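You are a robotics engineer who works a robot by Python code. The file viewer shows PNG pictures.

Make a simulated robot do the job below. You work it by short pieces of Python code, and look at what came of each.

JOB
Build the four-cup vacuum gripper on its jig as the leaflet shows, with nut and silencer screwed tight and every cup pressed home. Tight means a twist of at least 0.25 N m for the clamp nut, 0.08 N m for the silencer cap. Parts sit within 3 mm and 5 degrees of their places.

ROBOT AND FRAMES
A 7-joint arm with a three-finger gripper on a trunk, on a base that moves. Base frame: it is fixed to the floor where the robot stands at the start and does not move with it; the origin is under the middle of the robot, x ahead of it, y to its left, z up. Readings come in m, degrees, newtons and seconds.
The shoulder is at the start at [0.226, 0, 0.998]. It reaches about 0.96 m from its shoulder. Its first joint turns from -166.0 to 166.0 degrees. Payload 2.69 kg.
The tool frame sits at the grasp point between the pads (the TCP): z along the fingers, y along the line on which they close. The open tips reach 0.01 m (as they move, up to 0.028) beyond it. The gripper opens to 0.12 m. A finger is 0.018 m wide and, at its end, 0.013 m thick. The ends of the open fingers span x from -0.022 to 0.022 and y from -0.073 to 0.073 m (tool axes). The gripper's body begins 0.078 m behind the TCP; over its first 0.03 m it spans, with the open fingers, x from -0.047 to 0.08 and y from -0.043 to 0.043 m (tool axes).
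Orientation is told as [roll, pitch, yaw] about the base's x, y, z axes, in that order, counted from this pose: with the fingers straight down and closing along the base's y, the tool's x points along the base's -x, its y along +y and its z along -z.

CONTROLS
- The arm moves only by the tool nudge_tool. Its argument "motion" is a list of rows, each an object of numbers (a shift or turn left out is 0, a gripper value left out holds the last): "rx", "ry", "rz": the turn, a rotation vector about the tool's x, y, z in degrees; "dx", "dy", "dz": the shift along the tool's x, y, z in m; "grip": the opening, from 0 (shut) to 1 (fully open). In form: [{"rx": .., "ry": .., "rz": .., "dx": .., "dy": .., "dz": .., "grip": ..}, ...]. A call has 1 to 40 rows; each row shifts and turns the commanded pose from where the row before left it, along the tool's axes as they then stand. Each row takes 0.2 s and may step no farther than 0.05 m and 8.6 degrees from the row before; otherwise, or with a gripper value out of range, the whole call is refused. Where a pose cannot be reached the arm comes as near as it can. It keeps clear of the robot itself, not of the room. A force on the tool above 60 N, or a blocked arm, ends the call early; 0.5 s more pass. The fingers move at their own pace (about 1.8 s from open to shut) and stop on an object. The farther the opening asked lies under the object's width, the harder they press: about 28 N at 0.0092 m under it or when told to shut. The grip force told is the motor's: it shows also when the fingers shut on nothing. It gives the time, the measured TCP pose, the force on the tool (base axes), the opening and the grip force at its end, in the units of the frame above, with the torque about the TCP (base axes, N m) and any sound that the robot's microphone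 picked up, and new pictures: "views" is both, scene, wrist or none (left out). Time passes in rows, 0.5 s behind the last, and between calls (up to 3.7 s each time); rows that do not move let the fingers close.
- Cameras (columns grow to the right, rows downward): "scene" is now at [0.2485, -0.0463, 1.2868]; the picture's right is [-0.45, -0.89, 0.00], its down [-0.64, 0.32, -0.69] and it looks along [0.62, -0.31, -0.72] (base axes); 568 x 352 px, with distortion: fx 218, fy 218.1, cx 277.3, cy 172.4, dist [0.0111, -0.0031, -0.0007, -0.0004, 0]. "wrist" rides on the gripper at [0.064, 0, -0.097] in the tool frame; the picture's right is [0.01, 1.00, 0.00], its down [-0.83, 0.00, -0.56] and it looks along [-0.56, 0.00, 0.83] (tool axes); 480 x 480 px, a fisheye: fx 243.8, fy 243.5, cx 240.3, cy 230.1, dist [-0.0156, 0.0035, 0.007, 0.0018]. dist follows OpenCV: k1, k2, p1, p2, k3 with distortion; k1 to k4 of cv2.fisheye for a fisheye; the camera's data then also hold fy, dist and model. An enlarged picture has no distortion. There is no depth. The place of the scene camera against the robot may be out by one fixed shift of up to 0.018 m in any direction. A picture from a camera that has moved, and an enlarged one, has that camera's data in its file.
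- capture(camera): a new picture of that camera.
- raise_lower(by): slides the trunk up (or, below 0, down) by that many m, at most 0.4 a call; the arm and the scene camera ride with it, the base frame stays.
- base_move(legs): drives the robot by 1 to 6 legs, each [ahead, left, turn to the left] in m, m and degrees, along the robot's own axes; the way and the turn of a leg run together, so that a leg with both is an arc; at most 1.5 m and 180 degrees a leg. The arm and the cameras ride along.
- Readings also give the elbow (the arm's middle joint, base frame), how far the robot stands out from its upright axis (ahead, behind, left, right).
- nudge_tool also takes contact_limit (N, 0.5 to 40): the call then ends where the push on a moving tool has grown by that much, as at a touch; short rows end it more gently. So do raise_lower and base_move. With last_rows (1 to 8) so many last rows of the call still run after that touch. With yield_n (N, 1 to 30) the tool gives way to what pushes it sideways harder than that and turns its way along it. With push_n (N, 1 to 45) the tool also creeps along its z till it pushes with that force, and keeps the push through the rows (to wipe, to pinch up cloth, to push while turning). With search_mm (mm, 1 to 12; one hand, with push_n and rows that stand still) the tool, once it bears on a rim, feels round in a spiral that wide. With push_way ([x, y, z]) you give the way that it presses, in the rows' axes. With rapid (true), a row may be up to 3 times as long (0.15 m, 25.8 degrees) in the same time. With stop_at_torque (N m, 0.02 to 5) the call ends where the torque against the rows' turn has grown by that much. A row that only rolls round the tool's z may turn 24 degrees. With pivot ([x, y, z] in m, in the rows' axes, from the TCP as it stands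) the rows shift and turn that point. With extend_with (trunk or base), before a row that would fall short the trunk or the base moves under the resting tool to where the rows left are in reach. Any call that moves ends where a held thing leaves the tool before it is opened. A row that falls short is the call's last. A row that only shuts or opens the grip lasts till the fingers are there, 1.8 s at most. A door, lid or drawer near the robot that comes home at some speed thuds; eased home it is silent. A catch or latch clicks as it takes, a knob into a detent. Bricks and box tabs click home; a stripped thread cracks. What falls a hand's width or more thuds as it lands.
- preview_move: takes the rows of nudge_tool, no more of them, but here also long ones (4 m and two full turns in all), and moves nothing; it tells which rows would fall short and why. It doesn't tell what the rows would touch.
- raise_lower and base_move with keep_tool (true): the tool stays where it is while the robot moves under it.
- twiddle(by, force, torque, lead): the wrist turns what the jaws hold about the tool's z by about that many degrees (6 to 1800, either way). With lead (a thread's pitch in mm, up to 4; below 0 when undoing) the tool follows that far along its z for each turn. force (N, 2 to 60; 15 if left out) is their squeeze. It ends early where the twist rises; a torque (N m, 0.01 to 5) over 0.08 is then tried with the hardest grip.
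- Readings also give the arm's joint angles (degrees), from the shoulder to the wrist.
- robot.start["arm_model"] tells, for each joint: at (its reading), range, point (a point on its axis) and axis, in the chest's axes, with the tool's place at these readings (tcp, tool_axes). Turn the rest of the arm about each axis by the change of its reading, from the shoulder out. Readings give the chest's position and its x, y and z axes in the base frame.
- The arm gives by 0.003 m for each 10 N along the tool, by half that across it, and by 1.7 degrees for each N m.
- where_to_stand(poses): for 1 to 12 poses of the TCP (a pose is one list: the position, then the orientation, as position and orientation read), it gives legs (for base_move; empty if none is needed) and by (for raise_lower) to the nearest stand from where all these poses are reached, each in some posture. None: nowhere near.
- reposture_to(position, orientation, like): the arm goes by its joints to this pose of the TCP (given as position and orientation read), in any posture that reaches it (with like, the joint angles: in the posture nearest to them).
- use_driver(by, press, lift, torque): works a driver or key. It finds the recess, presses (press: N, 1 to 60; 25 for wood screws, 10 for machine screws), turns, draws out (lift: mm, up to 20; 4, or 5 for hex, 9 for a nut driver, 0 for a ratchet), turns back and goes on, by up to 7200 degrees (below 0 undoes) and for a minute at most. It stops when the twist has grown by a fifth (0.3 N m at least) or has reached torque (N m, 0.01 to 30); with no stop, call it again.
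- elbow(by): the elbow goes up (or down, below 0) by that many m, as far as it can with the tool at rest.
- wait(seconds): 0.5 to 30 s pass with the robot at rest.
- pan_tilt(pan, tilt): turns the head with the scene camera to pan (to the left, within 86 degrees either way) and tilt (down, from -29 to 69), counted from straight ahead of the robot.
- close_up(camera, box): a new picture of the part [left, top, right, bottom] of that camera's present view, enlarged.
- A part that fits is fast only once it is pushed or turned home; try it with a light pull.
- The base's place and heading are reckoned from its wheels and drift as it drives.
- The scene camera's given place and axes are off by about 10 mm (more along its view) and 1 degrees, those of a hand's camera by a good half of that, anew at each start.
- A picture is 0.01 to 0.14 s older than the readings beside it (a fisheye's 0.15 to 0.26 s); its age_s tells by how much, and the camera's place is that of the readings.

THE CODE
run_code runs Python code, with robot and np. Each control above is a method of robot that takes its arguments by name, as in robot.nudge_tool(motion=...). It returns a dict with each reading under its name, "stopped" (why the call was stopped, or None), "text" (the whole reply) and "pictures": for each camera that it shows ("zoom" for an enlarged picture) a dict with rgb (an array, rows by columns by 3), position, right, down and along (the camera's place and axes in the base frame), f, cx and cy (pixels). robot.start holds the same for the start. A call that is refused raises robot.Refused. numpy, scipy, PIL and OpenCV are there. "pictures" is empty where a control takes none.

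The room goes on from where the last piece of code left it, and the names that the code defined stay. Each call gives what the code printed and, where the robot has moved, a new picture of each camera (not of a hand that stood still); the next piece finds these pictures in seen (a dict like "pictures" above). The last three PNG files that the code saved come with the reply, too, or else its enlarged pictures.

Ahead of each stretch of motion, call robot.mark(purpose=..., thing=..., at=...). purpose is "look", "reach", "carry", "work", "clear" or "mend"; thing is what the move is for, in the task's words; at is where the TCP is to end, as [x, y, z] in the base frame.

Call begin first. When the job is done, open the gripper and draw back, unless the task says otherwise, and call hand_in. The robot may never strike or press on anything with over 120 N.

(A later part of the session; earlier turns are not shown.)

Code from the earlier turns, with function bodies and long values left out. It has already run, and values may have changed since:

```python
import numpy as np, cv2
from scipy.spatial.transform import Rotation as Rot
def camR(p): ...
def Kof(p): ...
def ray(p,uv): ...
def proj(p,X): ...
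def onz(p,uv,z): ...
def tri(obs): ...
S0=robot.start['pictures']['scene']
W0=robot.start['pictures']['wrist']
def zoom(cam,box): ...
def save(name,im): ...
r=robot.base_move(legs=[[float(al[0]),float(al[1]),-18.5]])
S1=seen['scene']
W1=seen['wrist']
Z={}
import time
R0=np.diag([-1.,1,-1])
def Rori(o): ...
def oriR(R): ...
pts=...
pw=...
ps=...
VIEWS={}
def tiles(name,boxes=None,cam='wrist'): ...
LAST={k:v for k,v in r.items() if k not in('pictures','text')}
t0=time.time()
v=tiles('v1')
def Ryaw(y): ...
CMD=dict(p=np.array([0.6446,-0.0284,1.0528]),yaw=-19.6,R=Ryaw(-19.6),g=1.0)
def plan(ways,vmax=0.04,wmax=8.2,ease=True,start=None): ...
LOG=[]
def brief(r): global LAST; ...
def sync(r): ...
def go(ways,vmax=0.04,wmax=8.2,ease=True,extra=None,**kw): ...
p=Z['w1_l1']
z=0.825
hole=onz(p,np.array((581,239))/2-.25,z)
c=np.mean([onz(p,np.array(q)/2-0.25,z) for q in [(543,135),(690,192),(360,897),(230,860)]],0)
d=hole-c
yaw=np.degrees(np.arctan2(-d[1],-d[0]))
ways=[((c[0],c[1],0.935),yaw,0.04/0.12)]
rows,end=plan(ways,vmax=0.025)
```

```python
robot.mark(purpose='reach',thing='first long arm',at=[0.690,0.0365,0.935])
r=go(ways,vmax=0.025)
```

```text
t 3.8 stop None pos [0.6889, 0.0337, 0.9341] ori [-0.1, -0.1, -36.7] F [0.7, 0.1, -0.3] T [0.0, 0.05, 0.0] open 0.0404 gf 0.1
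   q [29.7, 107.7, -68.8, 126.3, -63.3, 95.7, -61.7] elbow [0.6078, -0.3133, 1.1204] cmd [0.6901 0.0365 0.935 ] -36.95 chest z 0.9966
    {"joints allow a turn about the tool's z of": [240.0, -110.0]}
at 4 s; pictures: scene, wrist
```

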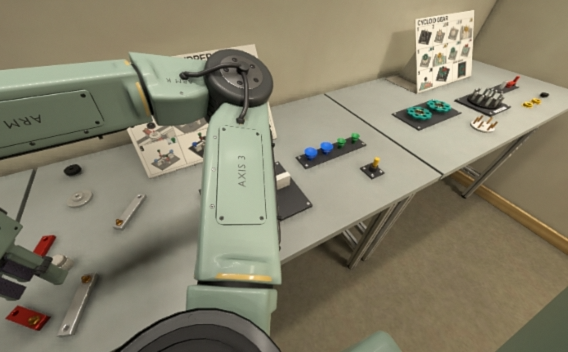

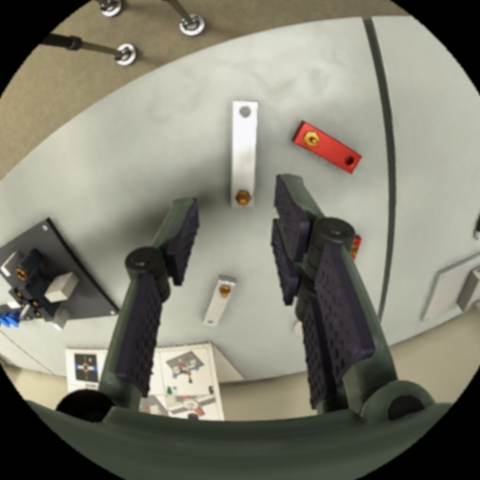

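```python
boxes=[[200,90,290,170],[205,140,285,220],[285,110,370,185],[195,268,255,330],[0,240,70,330],[15,215,85,285],[60,270,130,330],[65,342,130,410],[150,340,225,410],[160,185,240,290],[260,165,340,310]]
v=tiles('v2',boxes)
W=v['full'];print(W['position'],W['right'],W['down'],W['along'])
R=CMD['R'];print(R.T@(W['position']-CMD['p']),(R.T@camR(W)).T.ravel())
R=Rori(LAST['orientation']);print(R.T@(W['position']-LAST['position']),(R.T@camR(W)).T.ravel())
print(LAST)
def up(p,s=2): return cv2.resize(p['rgb'],None,fx=s,fy=s,interpolation=cv2.INTER_CUBIC)
save('a.png',up(v['tiles'][0]));save('b.png',up(v['tiles'][1]));save('c.png',up(v['tiles'][4]))
```

```text
[0.6367 0.0732 1.0309] [ 0.5932  0.8051 -0.0013] [ 0.6684 -0.4915  0.5582] [ 0.4488 -0.332  -0.8296]
[ 0.0647 -0.0028 -0.0959] [ 0.0099  1.      0.0013 -0.8296  0.009  -0.5582 -0.5582  0.0045  0.8296]
[ 0.0653  0.0003 -0.0969] [ 0.0055  1.     -0.0005 -0.8306  0.0044 -0.5568 -0.5568  0.0035  0.8306]
{'stopped': None, 'clock': 3.8, 'position': [0.6889, 0.0337, 0.9341], 'orientation': [-0.1, -0.1, -36.7], 'ft_force': [0.7, 0.1, -0.3], 'ft_torque': [0.0, 0.05, 0.0], 'opening': 0.0404, 'grip_force': 0.1, 'joint angles': [29.7, 107.7, -68.8, 126.3, -63.3, 95.7, -61.7], 'elbow': [0.6078, -0.3133, 1.1204], "joints allow a turn about the tool's z of": [240.0, -110.0], 'trunk travel left (down, up)': [-0.575, 0.038], 'robot x, y, heading': [0.1449, -0.0045, -19.7], 'stands out': [0.606, 0.306, 0.306, 0.306], 'chest position': [0.2651, -0.0435, 0.9966], 'chest axes': [[0.9418, -0.336, 0.0001], [0.336, 0.9418, 0.0], [-0.0001, 0.0, 1.0]], 'head pan, tilt': [-26.6, 46.0]}
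at 4 s; pictures: a.png, b.png, c.png
```

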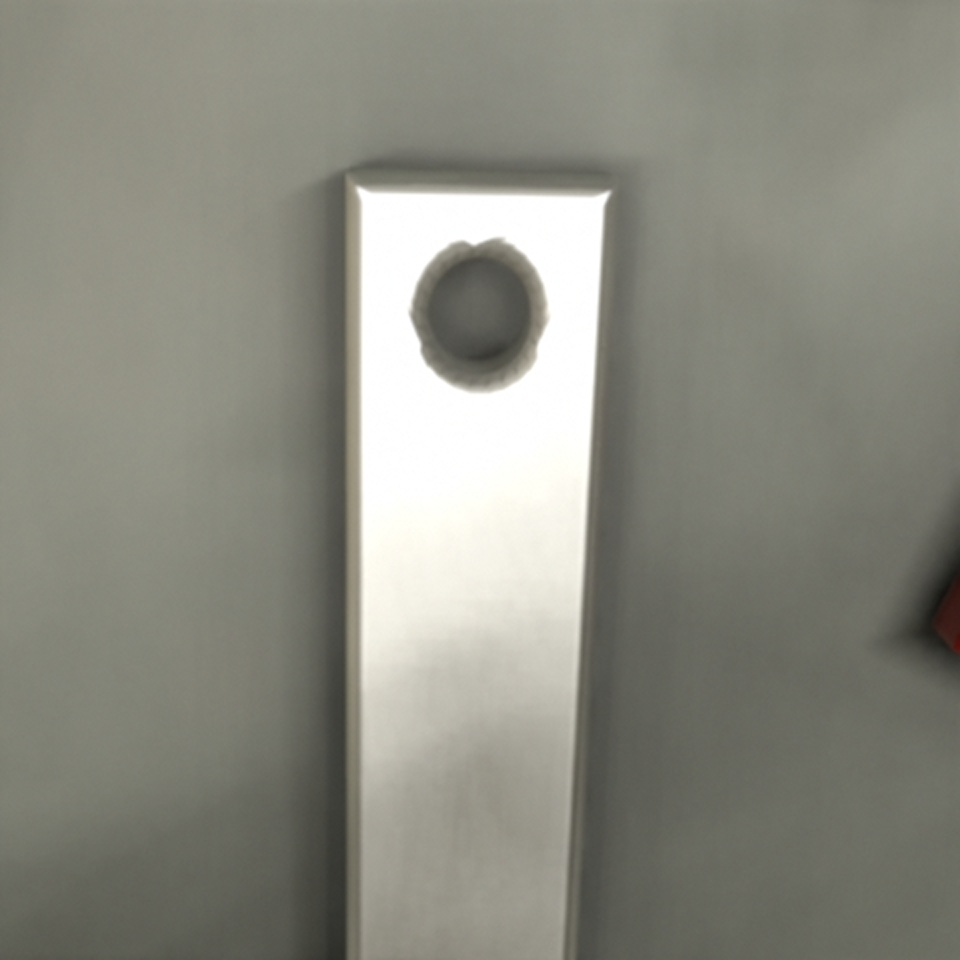

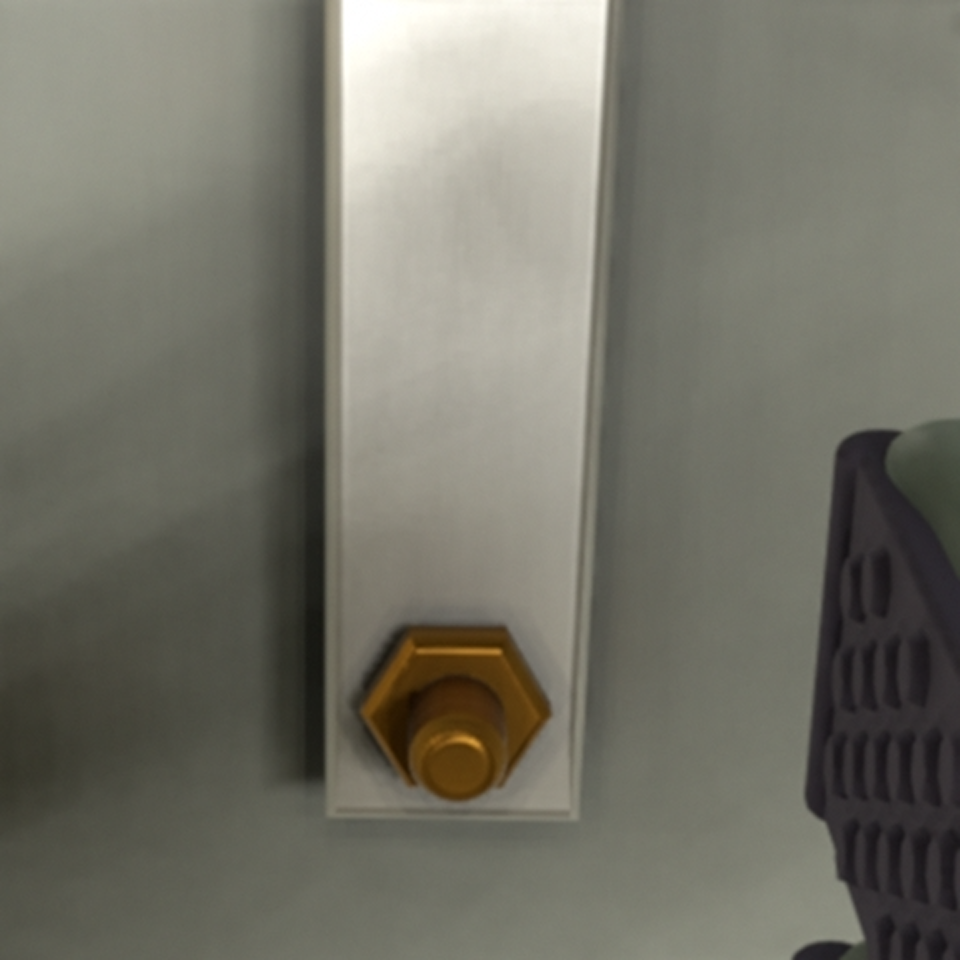

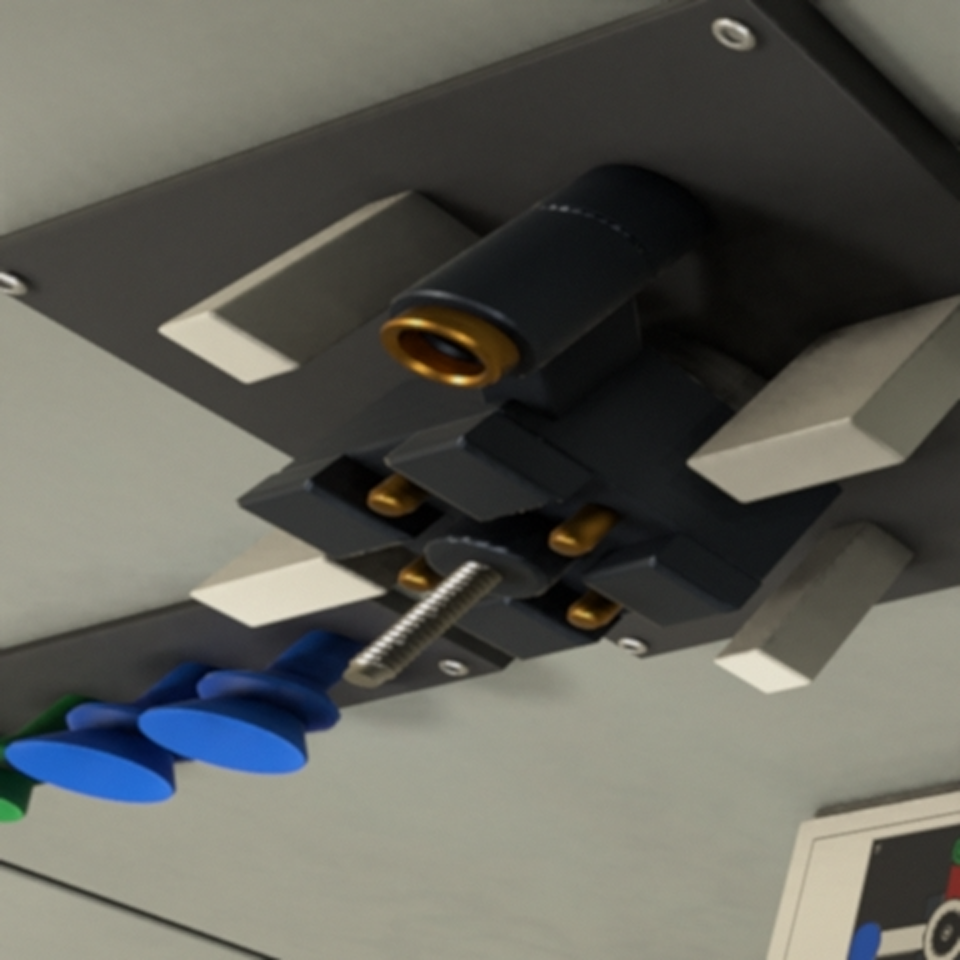

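```python
from scipy.optimize import least_squares
OBS=[]  # (view, point, ray in camera axes, sigma rad)
def camray(p,uv):
    o,d=ray(p,uv); c=np.linalg.solve(camR(p),d); return c/np.linalg.norm(c)
def add(view,p,pts,s=2,sig=1.0):
    for k,uv in pts.items():
        u=(np.array(uv,float)+0.5)/s-0.5
        OBS[:]=[o for o in OBS if not(o[0]==view and o[1]==k)]
        d=camray(p,u); d2=camray(p,u+[1,0]); d3=camray(p,u+[0,1])
        OBS.append((view,k,d,sig*max(np.linalg.norm(d2-d),np.linalg.norm(d3-d),0.0005)))
add('v1',Z['w1_jig'],dict(pinF=(311,537),pinR=(256,657),pinL=(516,651),pinB=(452,762),stud=(262,733),tube=(548,359),sF1=(135,236),sF2=(231,234),sF3=(284,333),sF4=(197,335),sL1=(714,591),sL4=(750,660),sB1=(535,876),sR2=(92,600),sR3=(137,673),scBR=(245,881)))
T=VIEWS['v2']['tiles']
add('v2',T[4],dict(pinF=(388,503),pinL=(570,542),pinB=(586,616),pinR=(414,580),stud=(363,674),tube=(447,350),sF1=(160,329),sF2=(212,316),sF3=(299,366),sF4=(248,382),sL1=(688,464),sL4=(744,501),sB1=(716,661),sR2=(323,559),sR3=(381,594),scBR=(629,646)))
add('v1',Z['w1_l1'],dict(l1hole=(581,239),l1tip=(339,845),l1a=(545,138),l1b=(686,194),r2tip=(929,563)))
add('v2',T[0],dict(l1hole=(480,316),l1a=(361,191),l1b=(608,193)))
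add('v2',T[1],dict(l1tip=(456,766)))
add('v1',Z['w1_l2'],dict(l2hole=(285,733),l2tip=(667,361),l2a=(647,181),l2b=(795,270),l2c=(316,808),l2d=(173,738)))
save('a.png',up(T[2]));save('b.png',up(T[3]));save('c.png',up(T[5]))
```

```text
at 4 s; pictures: a.png, b.png, c.png
```

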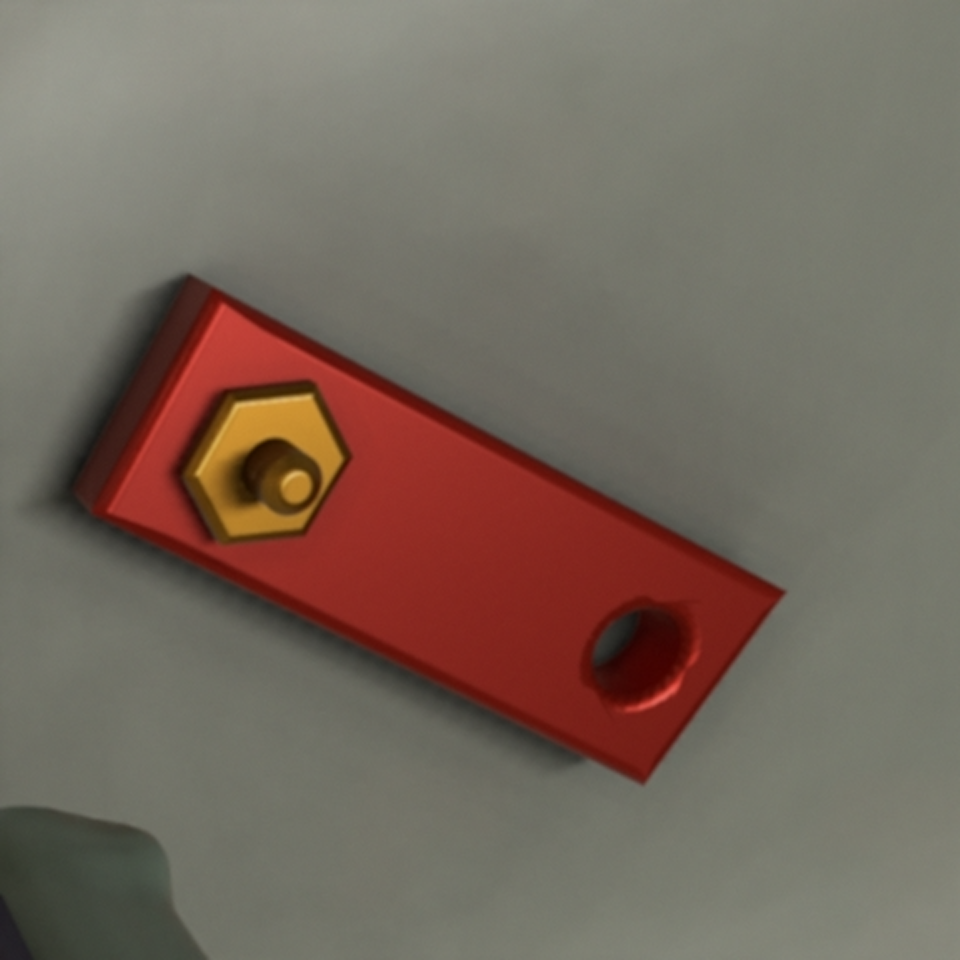

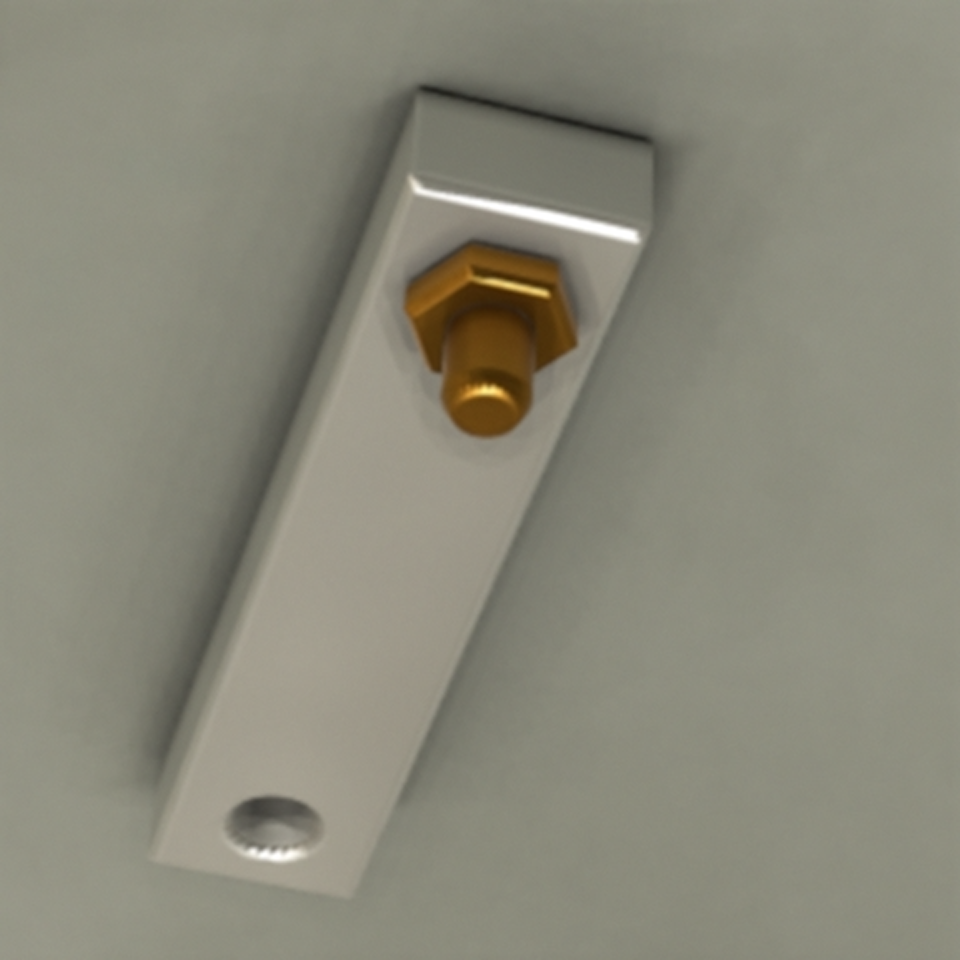

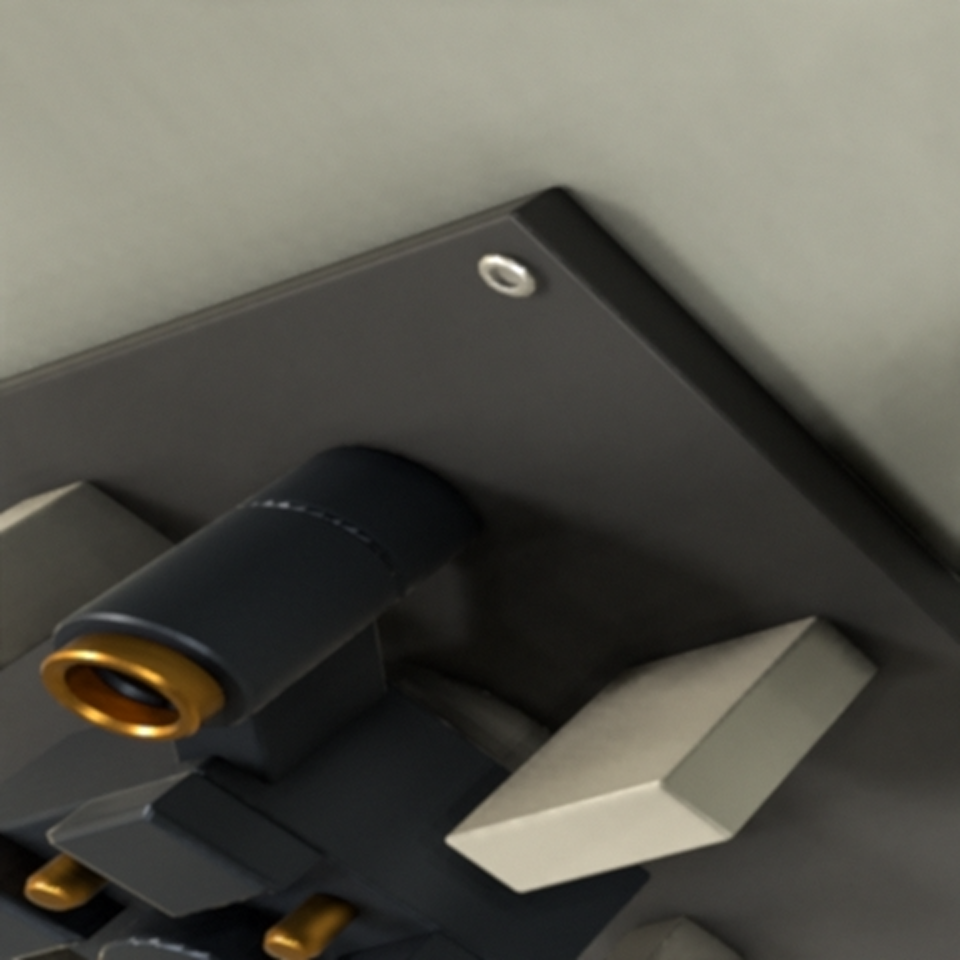

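```python
add('v2',T[2],dict(r2tip=(295,487),r2hole=(641,656),r2a=(220,299),r2b=(105,513),r2c=(644,783),r2d=(785,591)))
add('v2',T[3],dict(l2hole=(273,829),l2tip=(487,414),l2a=(412,182),l2b=(639,238),l2c=(353,897),l2d=(150,859)))
MOUNT_t=np.array([0.0654,0.0,-0.0972])
MOUNT_R=np.array([[0.005,1,-0.0005],[-0.8306,0.004,-0.5568],[-0.5568,0.0035,0.8306]]).T
u_,_,vt_=np.linalg.svd(MOUNT_R);MOUNT_R=u_@vt_
def orth(M):
    u,_,vt=np.linalg.svd(M);return u@vt
def toolpose(name):
    v=VIEWS[name];W=v['full'];Rc=orth(camR(W));R=Rc@MOUNT_R.T
    return W['position']-R@MOUNT_t,R
BA=dict(he=np.zeros(6),dv={},X={})
EXTRA=[]
def campose(name,he=None,dv=None):
    he=BA['he'] if he is None else he
    dv=BA['dv'].get(name,np.zeros(6)) if dv is None else dv
    p,R=toolpose(name)
    p=p+dv[:3];R=Rot.from_rotvec(dv[3:]).as_matrix()@R
    return p+R@(MOUNT_t+he[:3]),R@Rot.from_rotvec(he[3:]).as_matrix()@MOUNT_R
def fix(name,p):
    o,Rc=campose(name);q=dict(p);q.update(position=o,right=Rc[:,0],down=Rc[:,1],along=Rc[:,2]);return q
def runBA(sp=0.0007,sr=np.radians(0.08),verbose=True):
    from collections import Counter
    cnt=Counter(o[1] for o in OBS); names=[k for k in cnt if cnt[k]>=2]
    obs=[o for o in OBS if cnt[o[1]]>=2]; vs=sorted({o[0] for o in obs})
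    X0=[]
    for k in names:
        A=np.zeros((3,3));b=np.zeros(3)
        for o in obs:
            if o[1]==k:
                c,Rc=campose(o[0]);d=Rc@o[2];M=np.eye(3)-np.outer(d,d);A+=M;b+=M@c
        X0.append(np.linalg.solve(A,b))
    vi=np.array([vs.index(o[0]) for o in obs]);pi=np.array([names.index(o[1]) for o in obs])
    D=np.array([o[2] for o in obs]);S=np.array([o[3] for o in obs])
    E1=np.cross(D,[0,1,0.]);E1/=np.linalg.norm(E1,axis=1)[:,None];E2=np.cross(D,E1)
    nv=len(vs)
    def f(x,split=False):
        he=x[:6];dv=x[6:6+6*nv].reshape(-1,6);X=x[6+6*nv:].reshape(-1,3)
        cp=[campose(n,he,dv[i]) for i,n in enumerate(vs)]
        C=np.array([c[0] for c in cp])[vi];Rs=np.array([c[1] for c in cp])[vi]
        d=np.einsum('nji,nj->ni',Rs,X[pi]-C);d/=np.linalg.norm(d,axis=1)[:,None]
        e=np.stack([(d*E1).sum(1)/S,(d*E2).sum(1)/S],1)
        if split: return e
        ex=[np.atleast_1d(fn(dict(zip(names,X)),he,dict(zip(vs,dv)))) for fn in EXTRA]
        return np.concatenate([e.ravel(),he[:3]/0.004,he[3:]/np.radians(0.5),(dv[:,:3]/sp).ravel(),(dv[:,3:]/sr).ravel()]+ex)
    x0=np.r_[BA['he'],np.concatenate([BA['dv'].get(n,np.zeros(6)) for n in vs]),np.ravel(X0)]
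    s=least_squares(f,x0,loss='soft_l1',f_scale=2.0,x_scale=0.001)
    x=s.x;BA['he']=x[:6];BA['dv']=dict(zip(vs,x[6:6+6*nv].reshape(-1,6)));BA['X']=dict(zip(names,x[6+6*nv:].reshape(-1,3)))
    cov=np.linalg.pinv(s.jac.T@s.jac);sd=np.sqrt(np.diag(cov));BA['sd']=dict(zip(names,sd[6+6*nv:].reshape(-1,3)))
    e=f(x,True)
    print('rms',np.sqrt((e**2).mean()).round(2),'he mm',(x[:3]*1e3).round(2),'+-',(sd[:3]*1e3).round(2),'deg',np.degrees(x[3:6]).round(3),'+-',np.degrees(sd[3:6]).round(3))
    for n in vs: print(' ',n,(BA['dv'][n][:3]*1e3).round(2),np.degrees(BA['dv'][n][3:]).round(3))
    print('  outliers',[(o[0],o[1],ee.round(1).tolist()) for o,ee in zip(obs,e) if np.abs(ee).max()>3])
    if verbose:
        for k in names: print('  ',k,BA['X'][k],(BA['sd'][k]*1e3).round(1))
runBA()
```

```text
rms 0.32 he mm [0.33 2.04 0.01] +- [3.42 3.35 4.  ] deg [-0.311  0.229 -0.173] +- [0.355 0.384 0.463]
  v1 [-0.2   0.07 -0.05] [0.014 0.027 0.005]
  v2 [ 0.2  -0.07  0.05] [-0.013 -0.021 -0.001]
  outliers []
   pinF [ 0.6172 -0.3424  0.8696] [4.2 4.7 5.5]
   pinR [ 0.6323 -0.3717  0.8703] [4.3 5.  5.6]
   pinL [ 0.6476 -0.3272  0.8693] [4.  4.5 5.4]
   pinB [ 0.6629 -0.3578  0.8695] [4.1 4.8 5.6]
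   stud [ 0.6398 -0.3501  0.8961] [4.1 4.7 5.4]
   tube [ 0.6051 -0.2808  0.8663] [3.9 4.2 5.2]
   sF1 [ 0.5662 -0.3337  0.8606] [4.3 4.7 5.5]
   sF2 [ 0.5714 -0.3177  0.8615] [4.2 4.6 5.4]
   sF3 [ 0.5871 -0.3254  0.8602] [4.2 4.6 5.4]
   sF4 [ 0.5825 -0.3388  0.8608] [4.3 4.7 5.5]
   sL1 [ 0.6514 -0.2918  0.8612] [3.8 4.2 5.3]
   sL4 [ 0.6657 -0.2962  0.8613] [3.8 4.2 5.3]
   sB1 [ 0.6935 -0.375   0.8614] [4.2 5.1 5.8]
   sR2 [ 0.6149 -0.4003  0.8624] [4.5 5.4 5.8]
   sR3 [ 0.6292 -0.4058  0.8629] [4.5 5.5 5.9]
   scBR [ 0.6857 -0.4855  0.8251] [4.9 6.8 6.7]
   l1hole [0.6582 0.0665 0.8199] [3.4 3.5 4.8]
   l1tip [0.7219 0.0177 0.834 ] [3.2 3.3 4.7]
   l1a [0.6451 0.064  0.8204] [3.4 3.5 4.8]
   l1b [0.6571 0.0799 0.8206] [3.4 3.5 4.9]
   r2tip [0.7101 0.1011 0.8318] [3.4 3.5 5.2]
   l2hole [ 0.8575 -0.1393  0.8234] [3.4 3.5 5.2]
   l2tip [ 0.8105 -0.0741  0.8355] [3.2 3.2 4.9]
   l2a [ 0.7955 -0.0712  0.822 ] [3.2 3.3 4.9]
   l2b [ 0.8124 -0.0593  0.8223] [3.2 3.3 4.9]
   l2c [ 0.8713 -0.1405  0.823 ] [3.4 3.5 5.3]
   l2d [ 0.8538 -0.1526  0.8234] [3.4 3.5 5.2]
at 4 s; pictures: none, as the robot has not moved
```

```python
Z['v2_fl']=zoom('wrist',[150,190,230,270]);Z['v2_fr']=zoom('wrist',[255,165,345,255])
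Z['v2_sc']=zoom('scene',[0,230,110,340])
save('a.png',up(T[9]));save('b.png',up(T[10]));save('c.png',up(Z['v2_sc']))
```

```text
at 4 s; pictures: a.png, b.png, c.png
```

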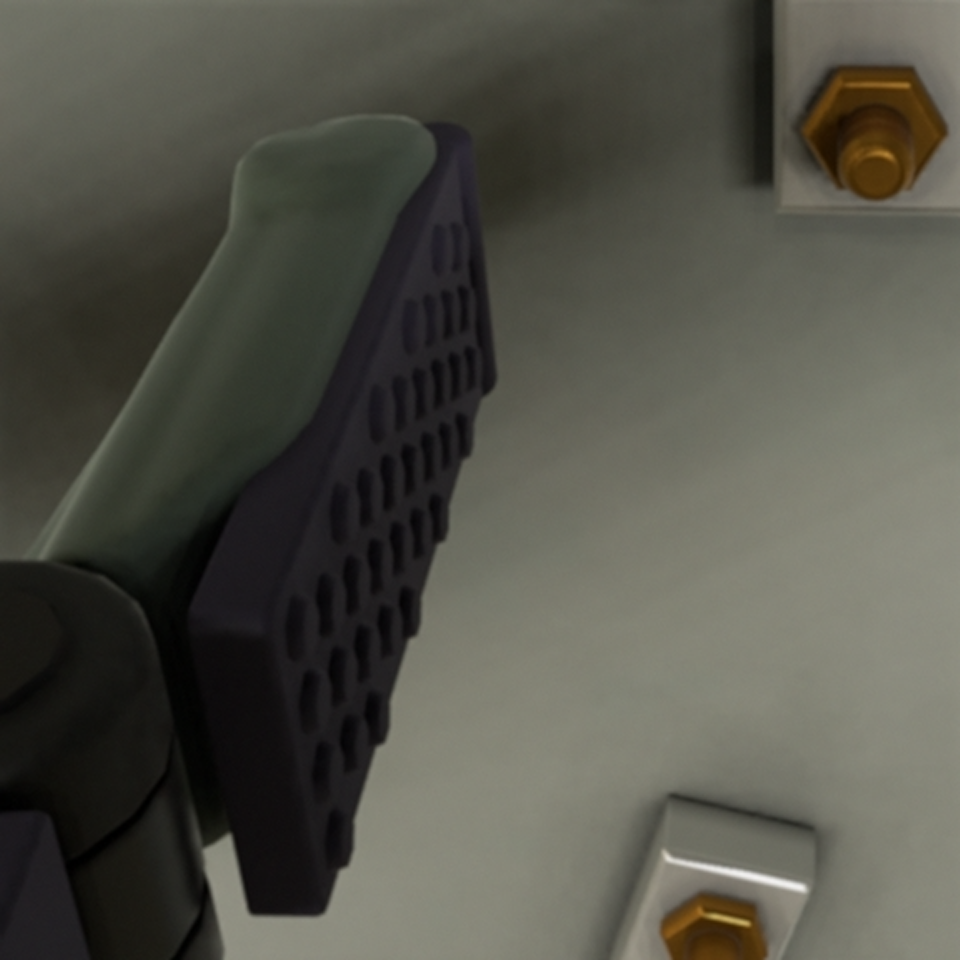

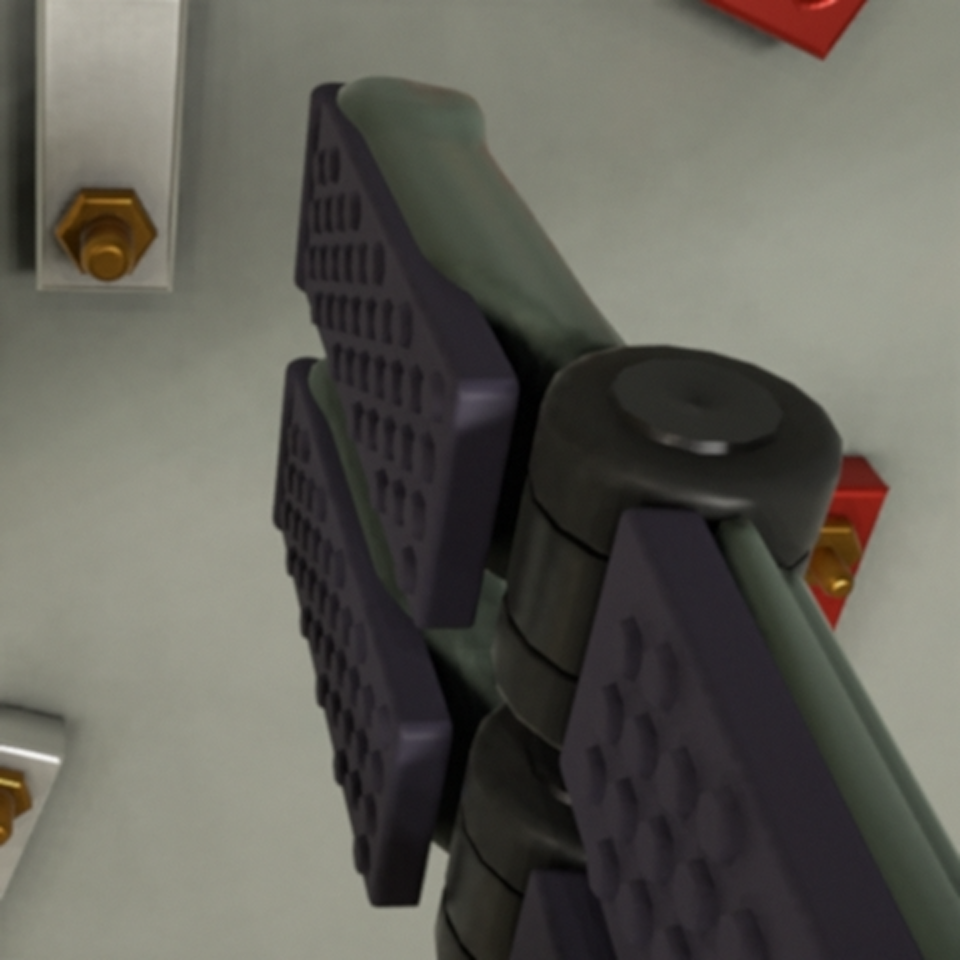

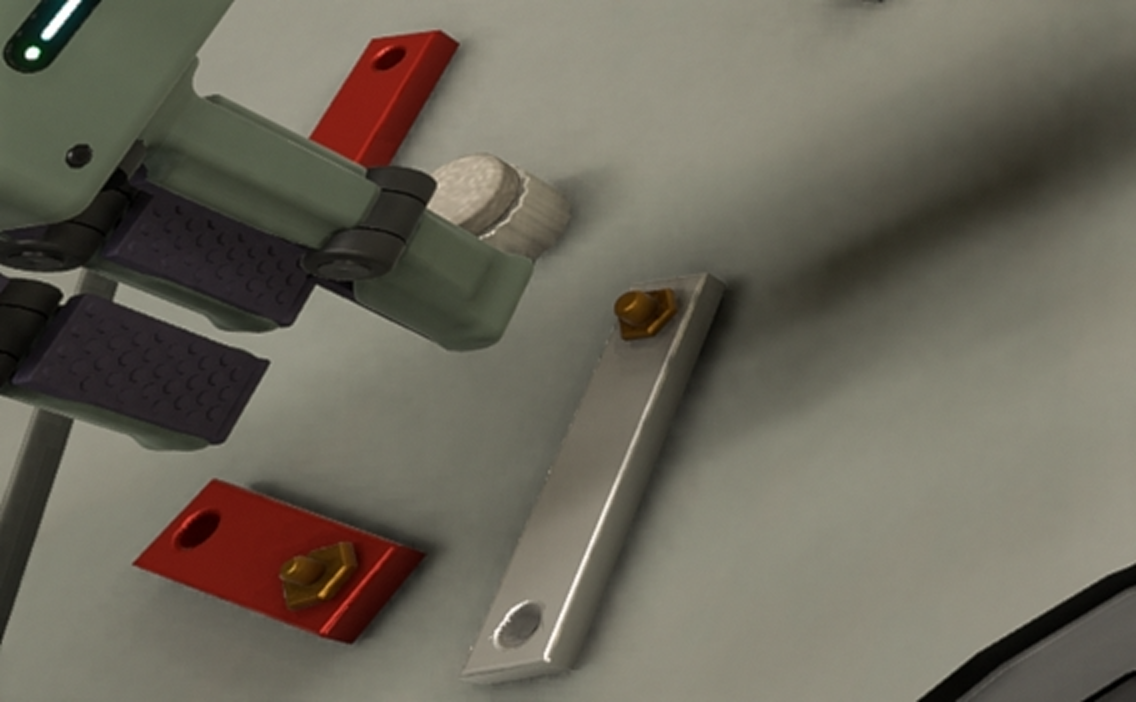

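```python
def best_tile(view,uvfull):
    v=VIEWS[view];o,d=ray(v['full'],uvfull);X=o+d*0.3;best=None
    for t in v['tiles']:
        u=proj(t,X);m=min(u[0],u[1],479-u[0],479-u[1])
        if m>0 and (best is None or m*t['f']>best[0]): best=(m*t['f'],t)
    return best[1]
ta=best_tile('v1',(113,235));tb=best_tile('v1',(358,225))
save('a.png',up(ta));save('b.png',up(tb))
def toolray(p,uv,s=2,he=None):
    he=BA['he'] if he is None else he
    d=camray(p,(np.array(uv,float)+.5)/s-.5)
    return MOUNT_t+he[:3],Rot.from_rotvec(he[3:]).as_matrix()@MOUNT_R@d
FO=[(T[9],(470,132),(0.009,-1,0)),(T[9],(497,385),(-0.009,-1,0)),(T[10],(312,92),(0.022,1,0)),(T[10],(295,283),(0.004,1,0)),(T[10],(288,365),(-0.004,1,0)),(T[10],(274,523),(-0.022,1,0)),
(T[9],(272,632),(0.009,-1,1)),(T[9],(326,913),(-0.009,-1,1)),(T[10],(458,385),(0.022,1,1)),(T[10],(416,626),(0.004,1,1)),(T[10],(400,730),(-0.004,1,1)),(T[10],(371,904),(-0.022,1,1))]
for p,uv,(x,sy,k) in FO:
    o,d=toolray(p,uv,he=np.zeros(6)); print((x,sy,k),o+d*(sy*0.0202-o[1])/d[1],d/d[2])
def ff(x):
    he=np.r_[x[0],x[1],0,x[2:5]];res=[]
    for p,uv,(xx,sy,k) in FO:
        o,d=toolray(p,uv,he=he);z=x[5]-k*x[6];P=o+d*(z-o[2])/d[2]
        res+=[(P[0]-xx)/0.0004,(P[1]-sy*(0.0202+x[7]))/0.0003]
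    return np.r_[res,(x[2:5]-BA['he'][3:])/np.radians(0.4),x[7]/0.0006]
s=least_squares(ff,[0,0,0,0,0,0.028,0.035,0],x_scale=0.001);print(s.x[:2]*1e3,np.degrees(s.x[2:5]),s.x[5:],s.fun.round(1))
```

```text
(0.009, -1, 0) [ 0.0145 -0.0202  0.0057] [-0.495  -0.1963  1.    ]
(-0.009, -1, 0) [-0.002  -0.0202  0.0058] [-0.654  -0.1961  1.    ]
(0.022, 1, 0) [0.0177 0.0202 0.0279] [-0.3814  0.1614  1.    ]
(0.004, 1, 0) [-0.0013  0.0202  0.0274] [-0.5351  0.1621  1.    ]
(-0.004, 1, 0) [-0.0102  0.0202  0.027 ] [-0.6091  0.1627  1.    ]
(-0.022, 1, 0) [-0.0295  0.0202  0.0263] [-0.768   0.1635  1.    ]
(0.009, -1, 1) [ 0.0172 -0.0202 -0.0396] [-0.8365 -0.3508  1.    ]
(-0.009, -1, 1) [ 0.0029 -0.0202 -0.0396] [-1.0848 -0.3507  1.    ]
(0.022, 1, 1) [ 0.0234  0.0202 -0.0302] [-0.6273  0.3013  1.    ]
(0.004, 1, 1) [ 0.006   0.0202 -0.03  ] [-0.8846  0.3008  1.    ]
(-0.004, 1, 1) [-0.0024  0.0202 -0.0304] [-1.016   0.3025  1.    ]
(-0.022, 1, 1) [-0.0192  0.0202 -0.0307] [-1.2717  0.3036  1.    ]
[-1.996  0.236] [-0.8739  1.3445 -0.0551] [0.0201 0.048  0.0012] [-0.4  2.6 -0.7  3.  -0.8 -1.8 -0.1 -1.7 -1.3 -1.5 -1.6 -1.4 -1.5 -3.3  2.5 -2.8 -0.1  2.   1.6  1.5 -0.3  1.7  2.5  1.6 -1.4  2.8  0.3  2. ]
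at 4 s; pictures: a.png, b.png
```

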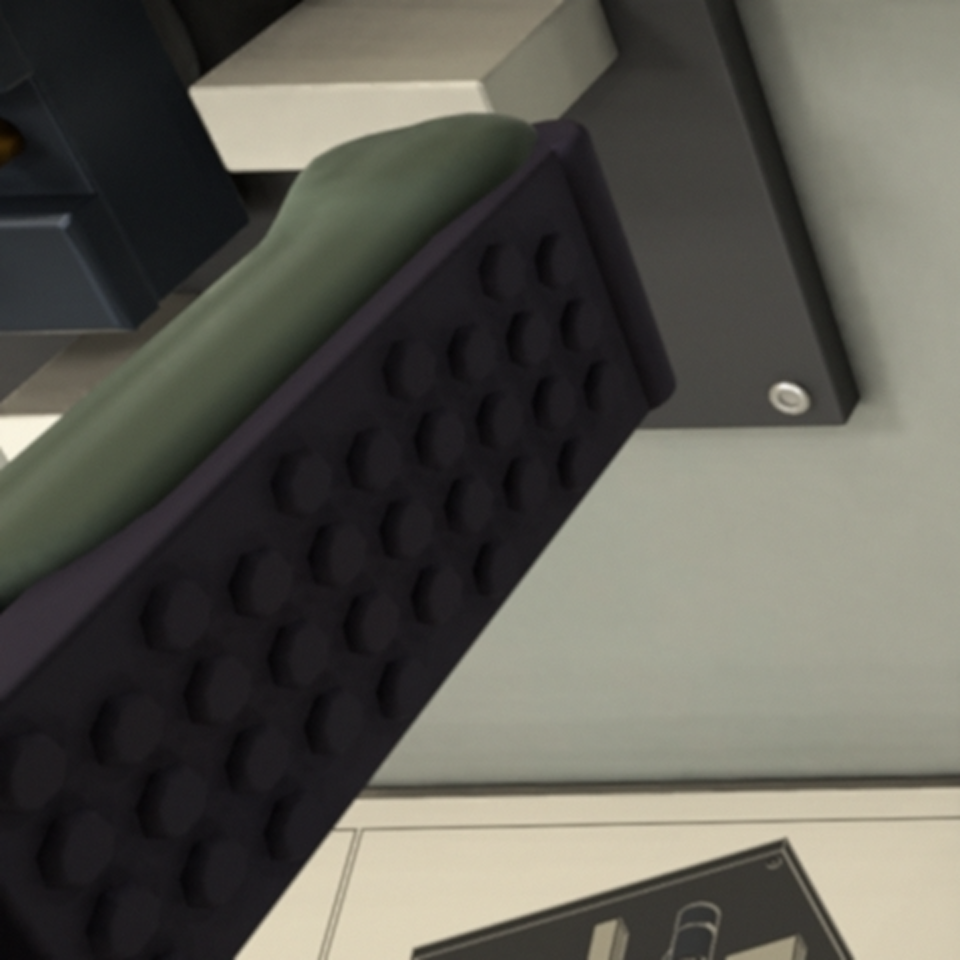

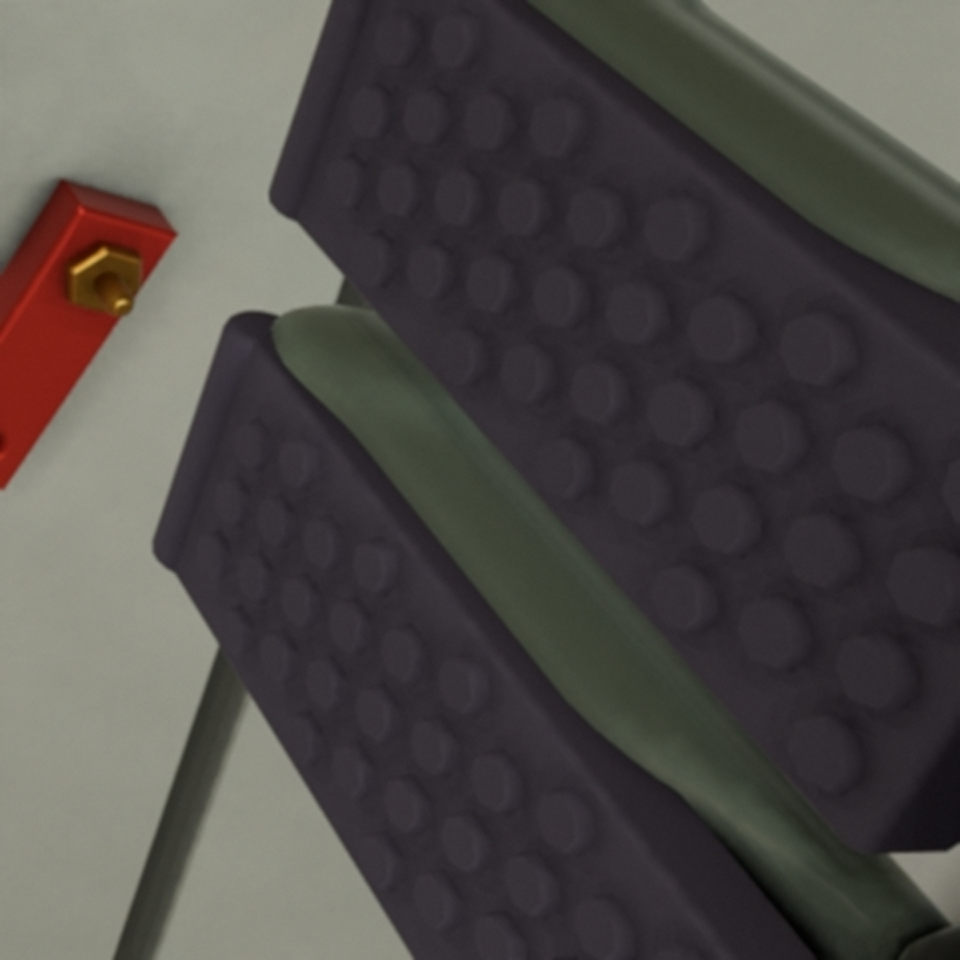

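```python
for p,uv in [(ta,(583,128)),(ta,(676,388)),(tb,(270,195)),(tb,(225,322)),(tb,(153,548))]:
    o,d=toolray(p,uv,he=np.zeros(6)); print(d/d[2])
add('v1',ta,dict(scBL=(789,397),sL2=(483,82)))
add('v2',T[5],dict(scFL=(507,275),sL2=(661,783),sL3=(730,835)))
save('a.png',up(T[6]));save('b.png',up(best_tile('v1',(112,154))));save('c.png',up(best_tile('v1',(343,162))))
```

```text
[-0.5872 -0.6525  1.    ]
[-0.7752 -0.6528  1.    ]
[-0.6271  0.6078  1.    ]
[-0.7187  0.6069  1.    ]
[-0.903   0.6103  1.    ]
at 4 s; pictures: a.png, b.png, c.png
```

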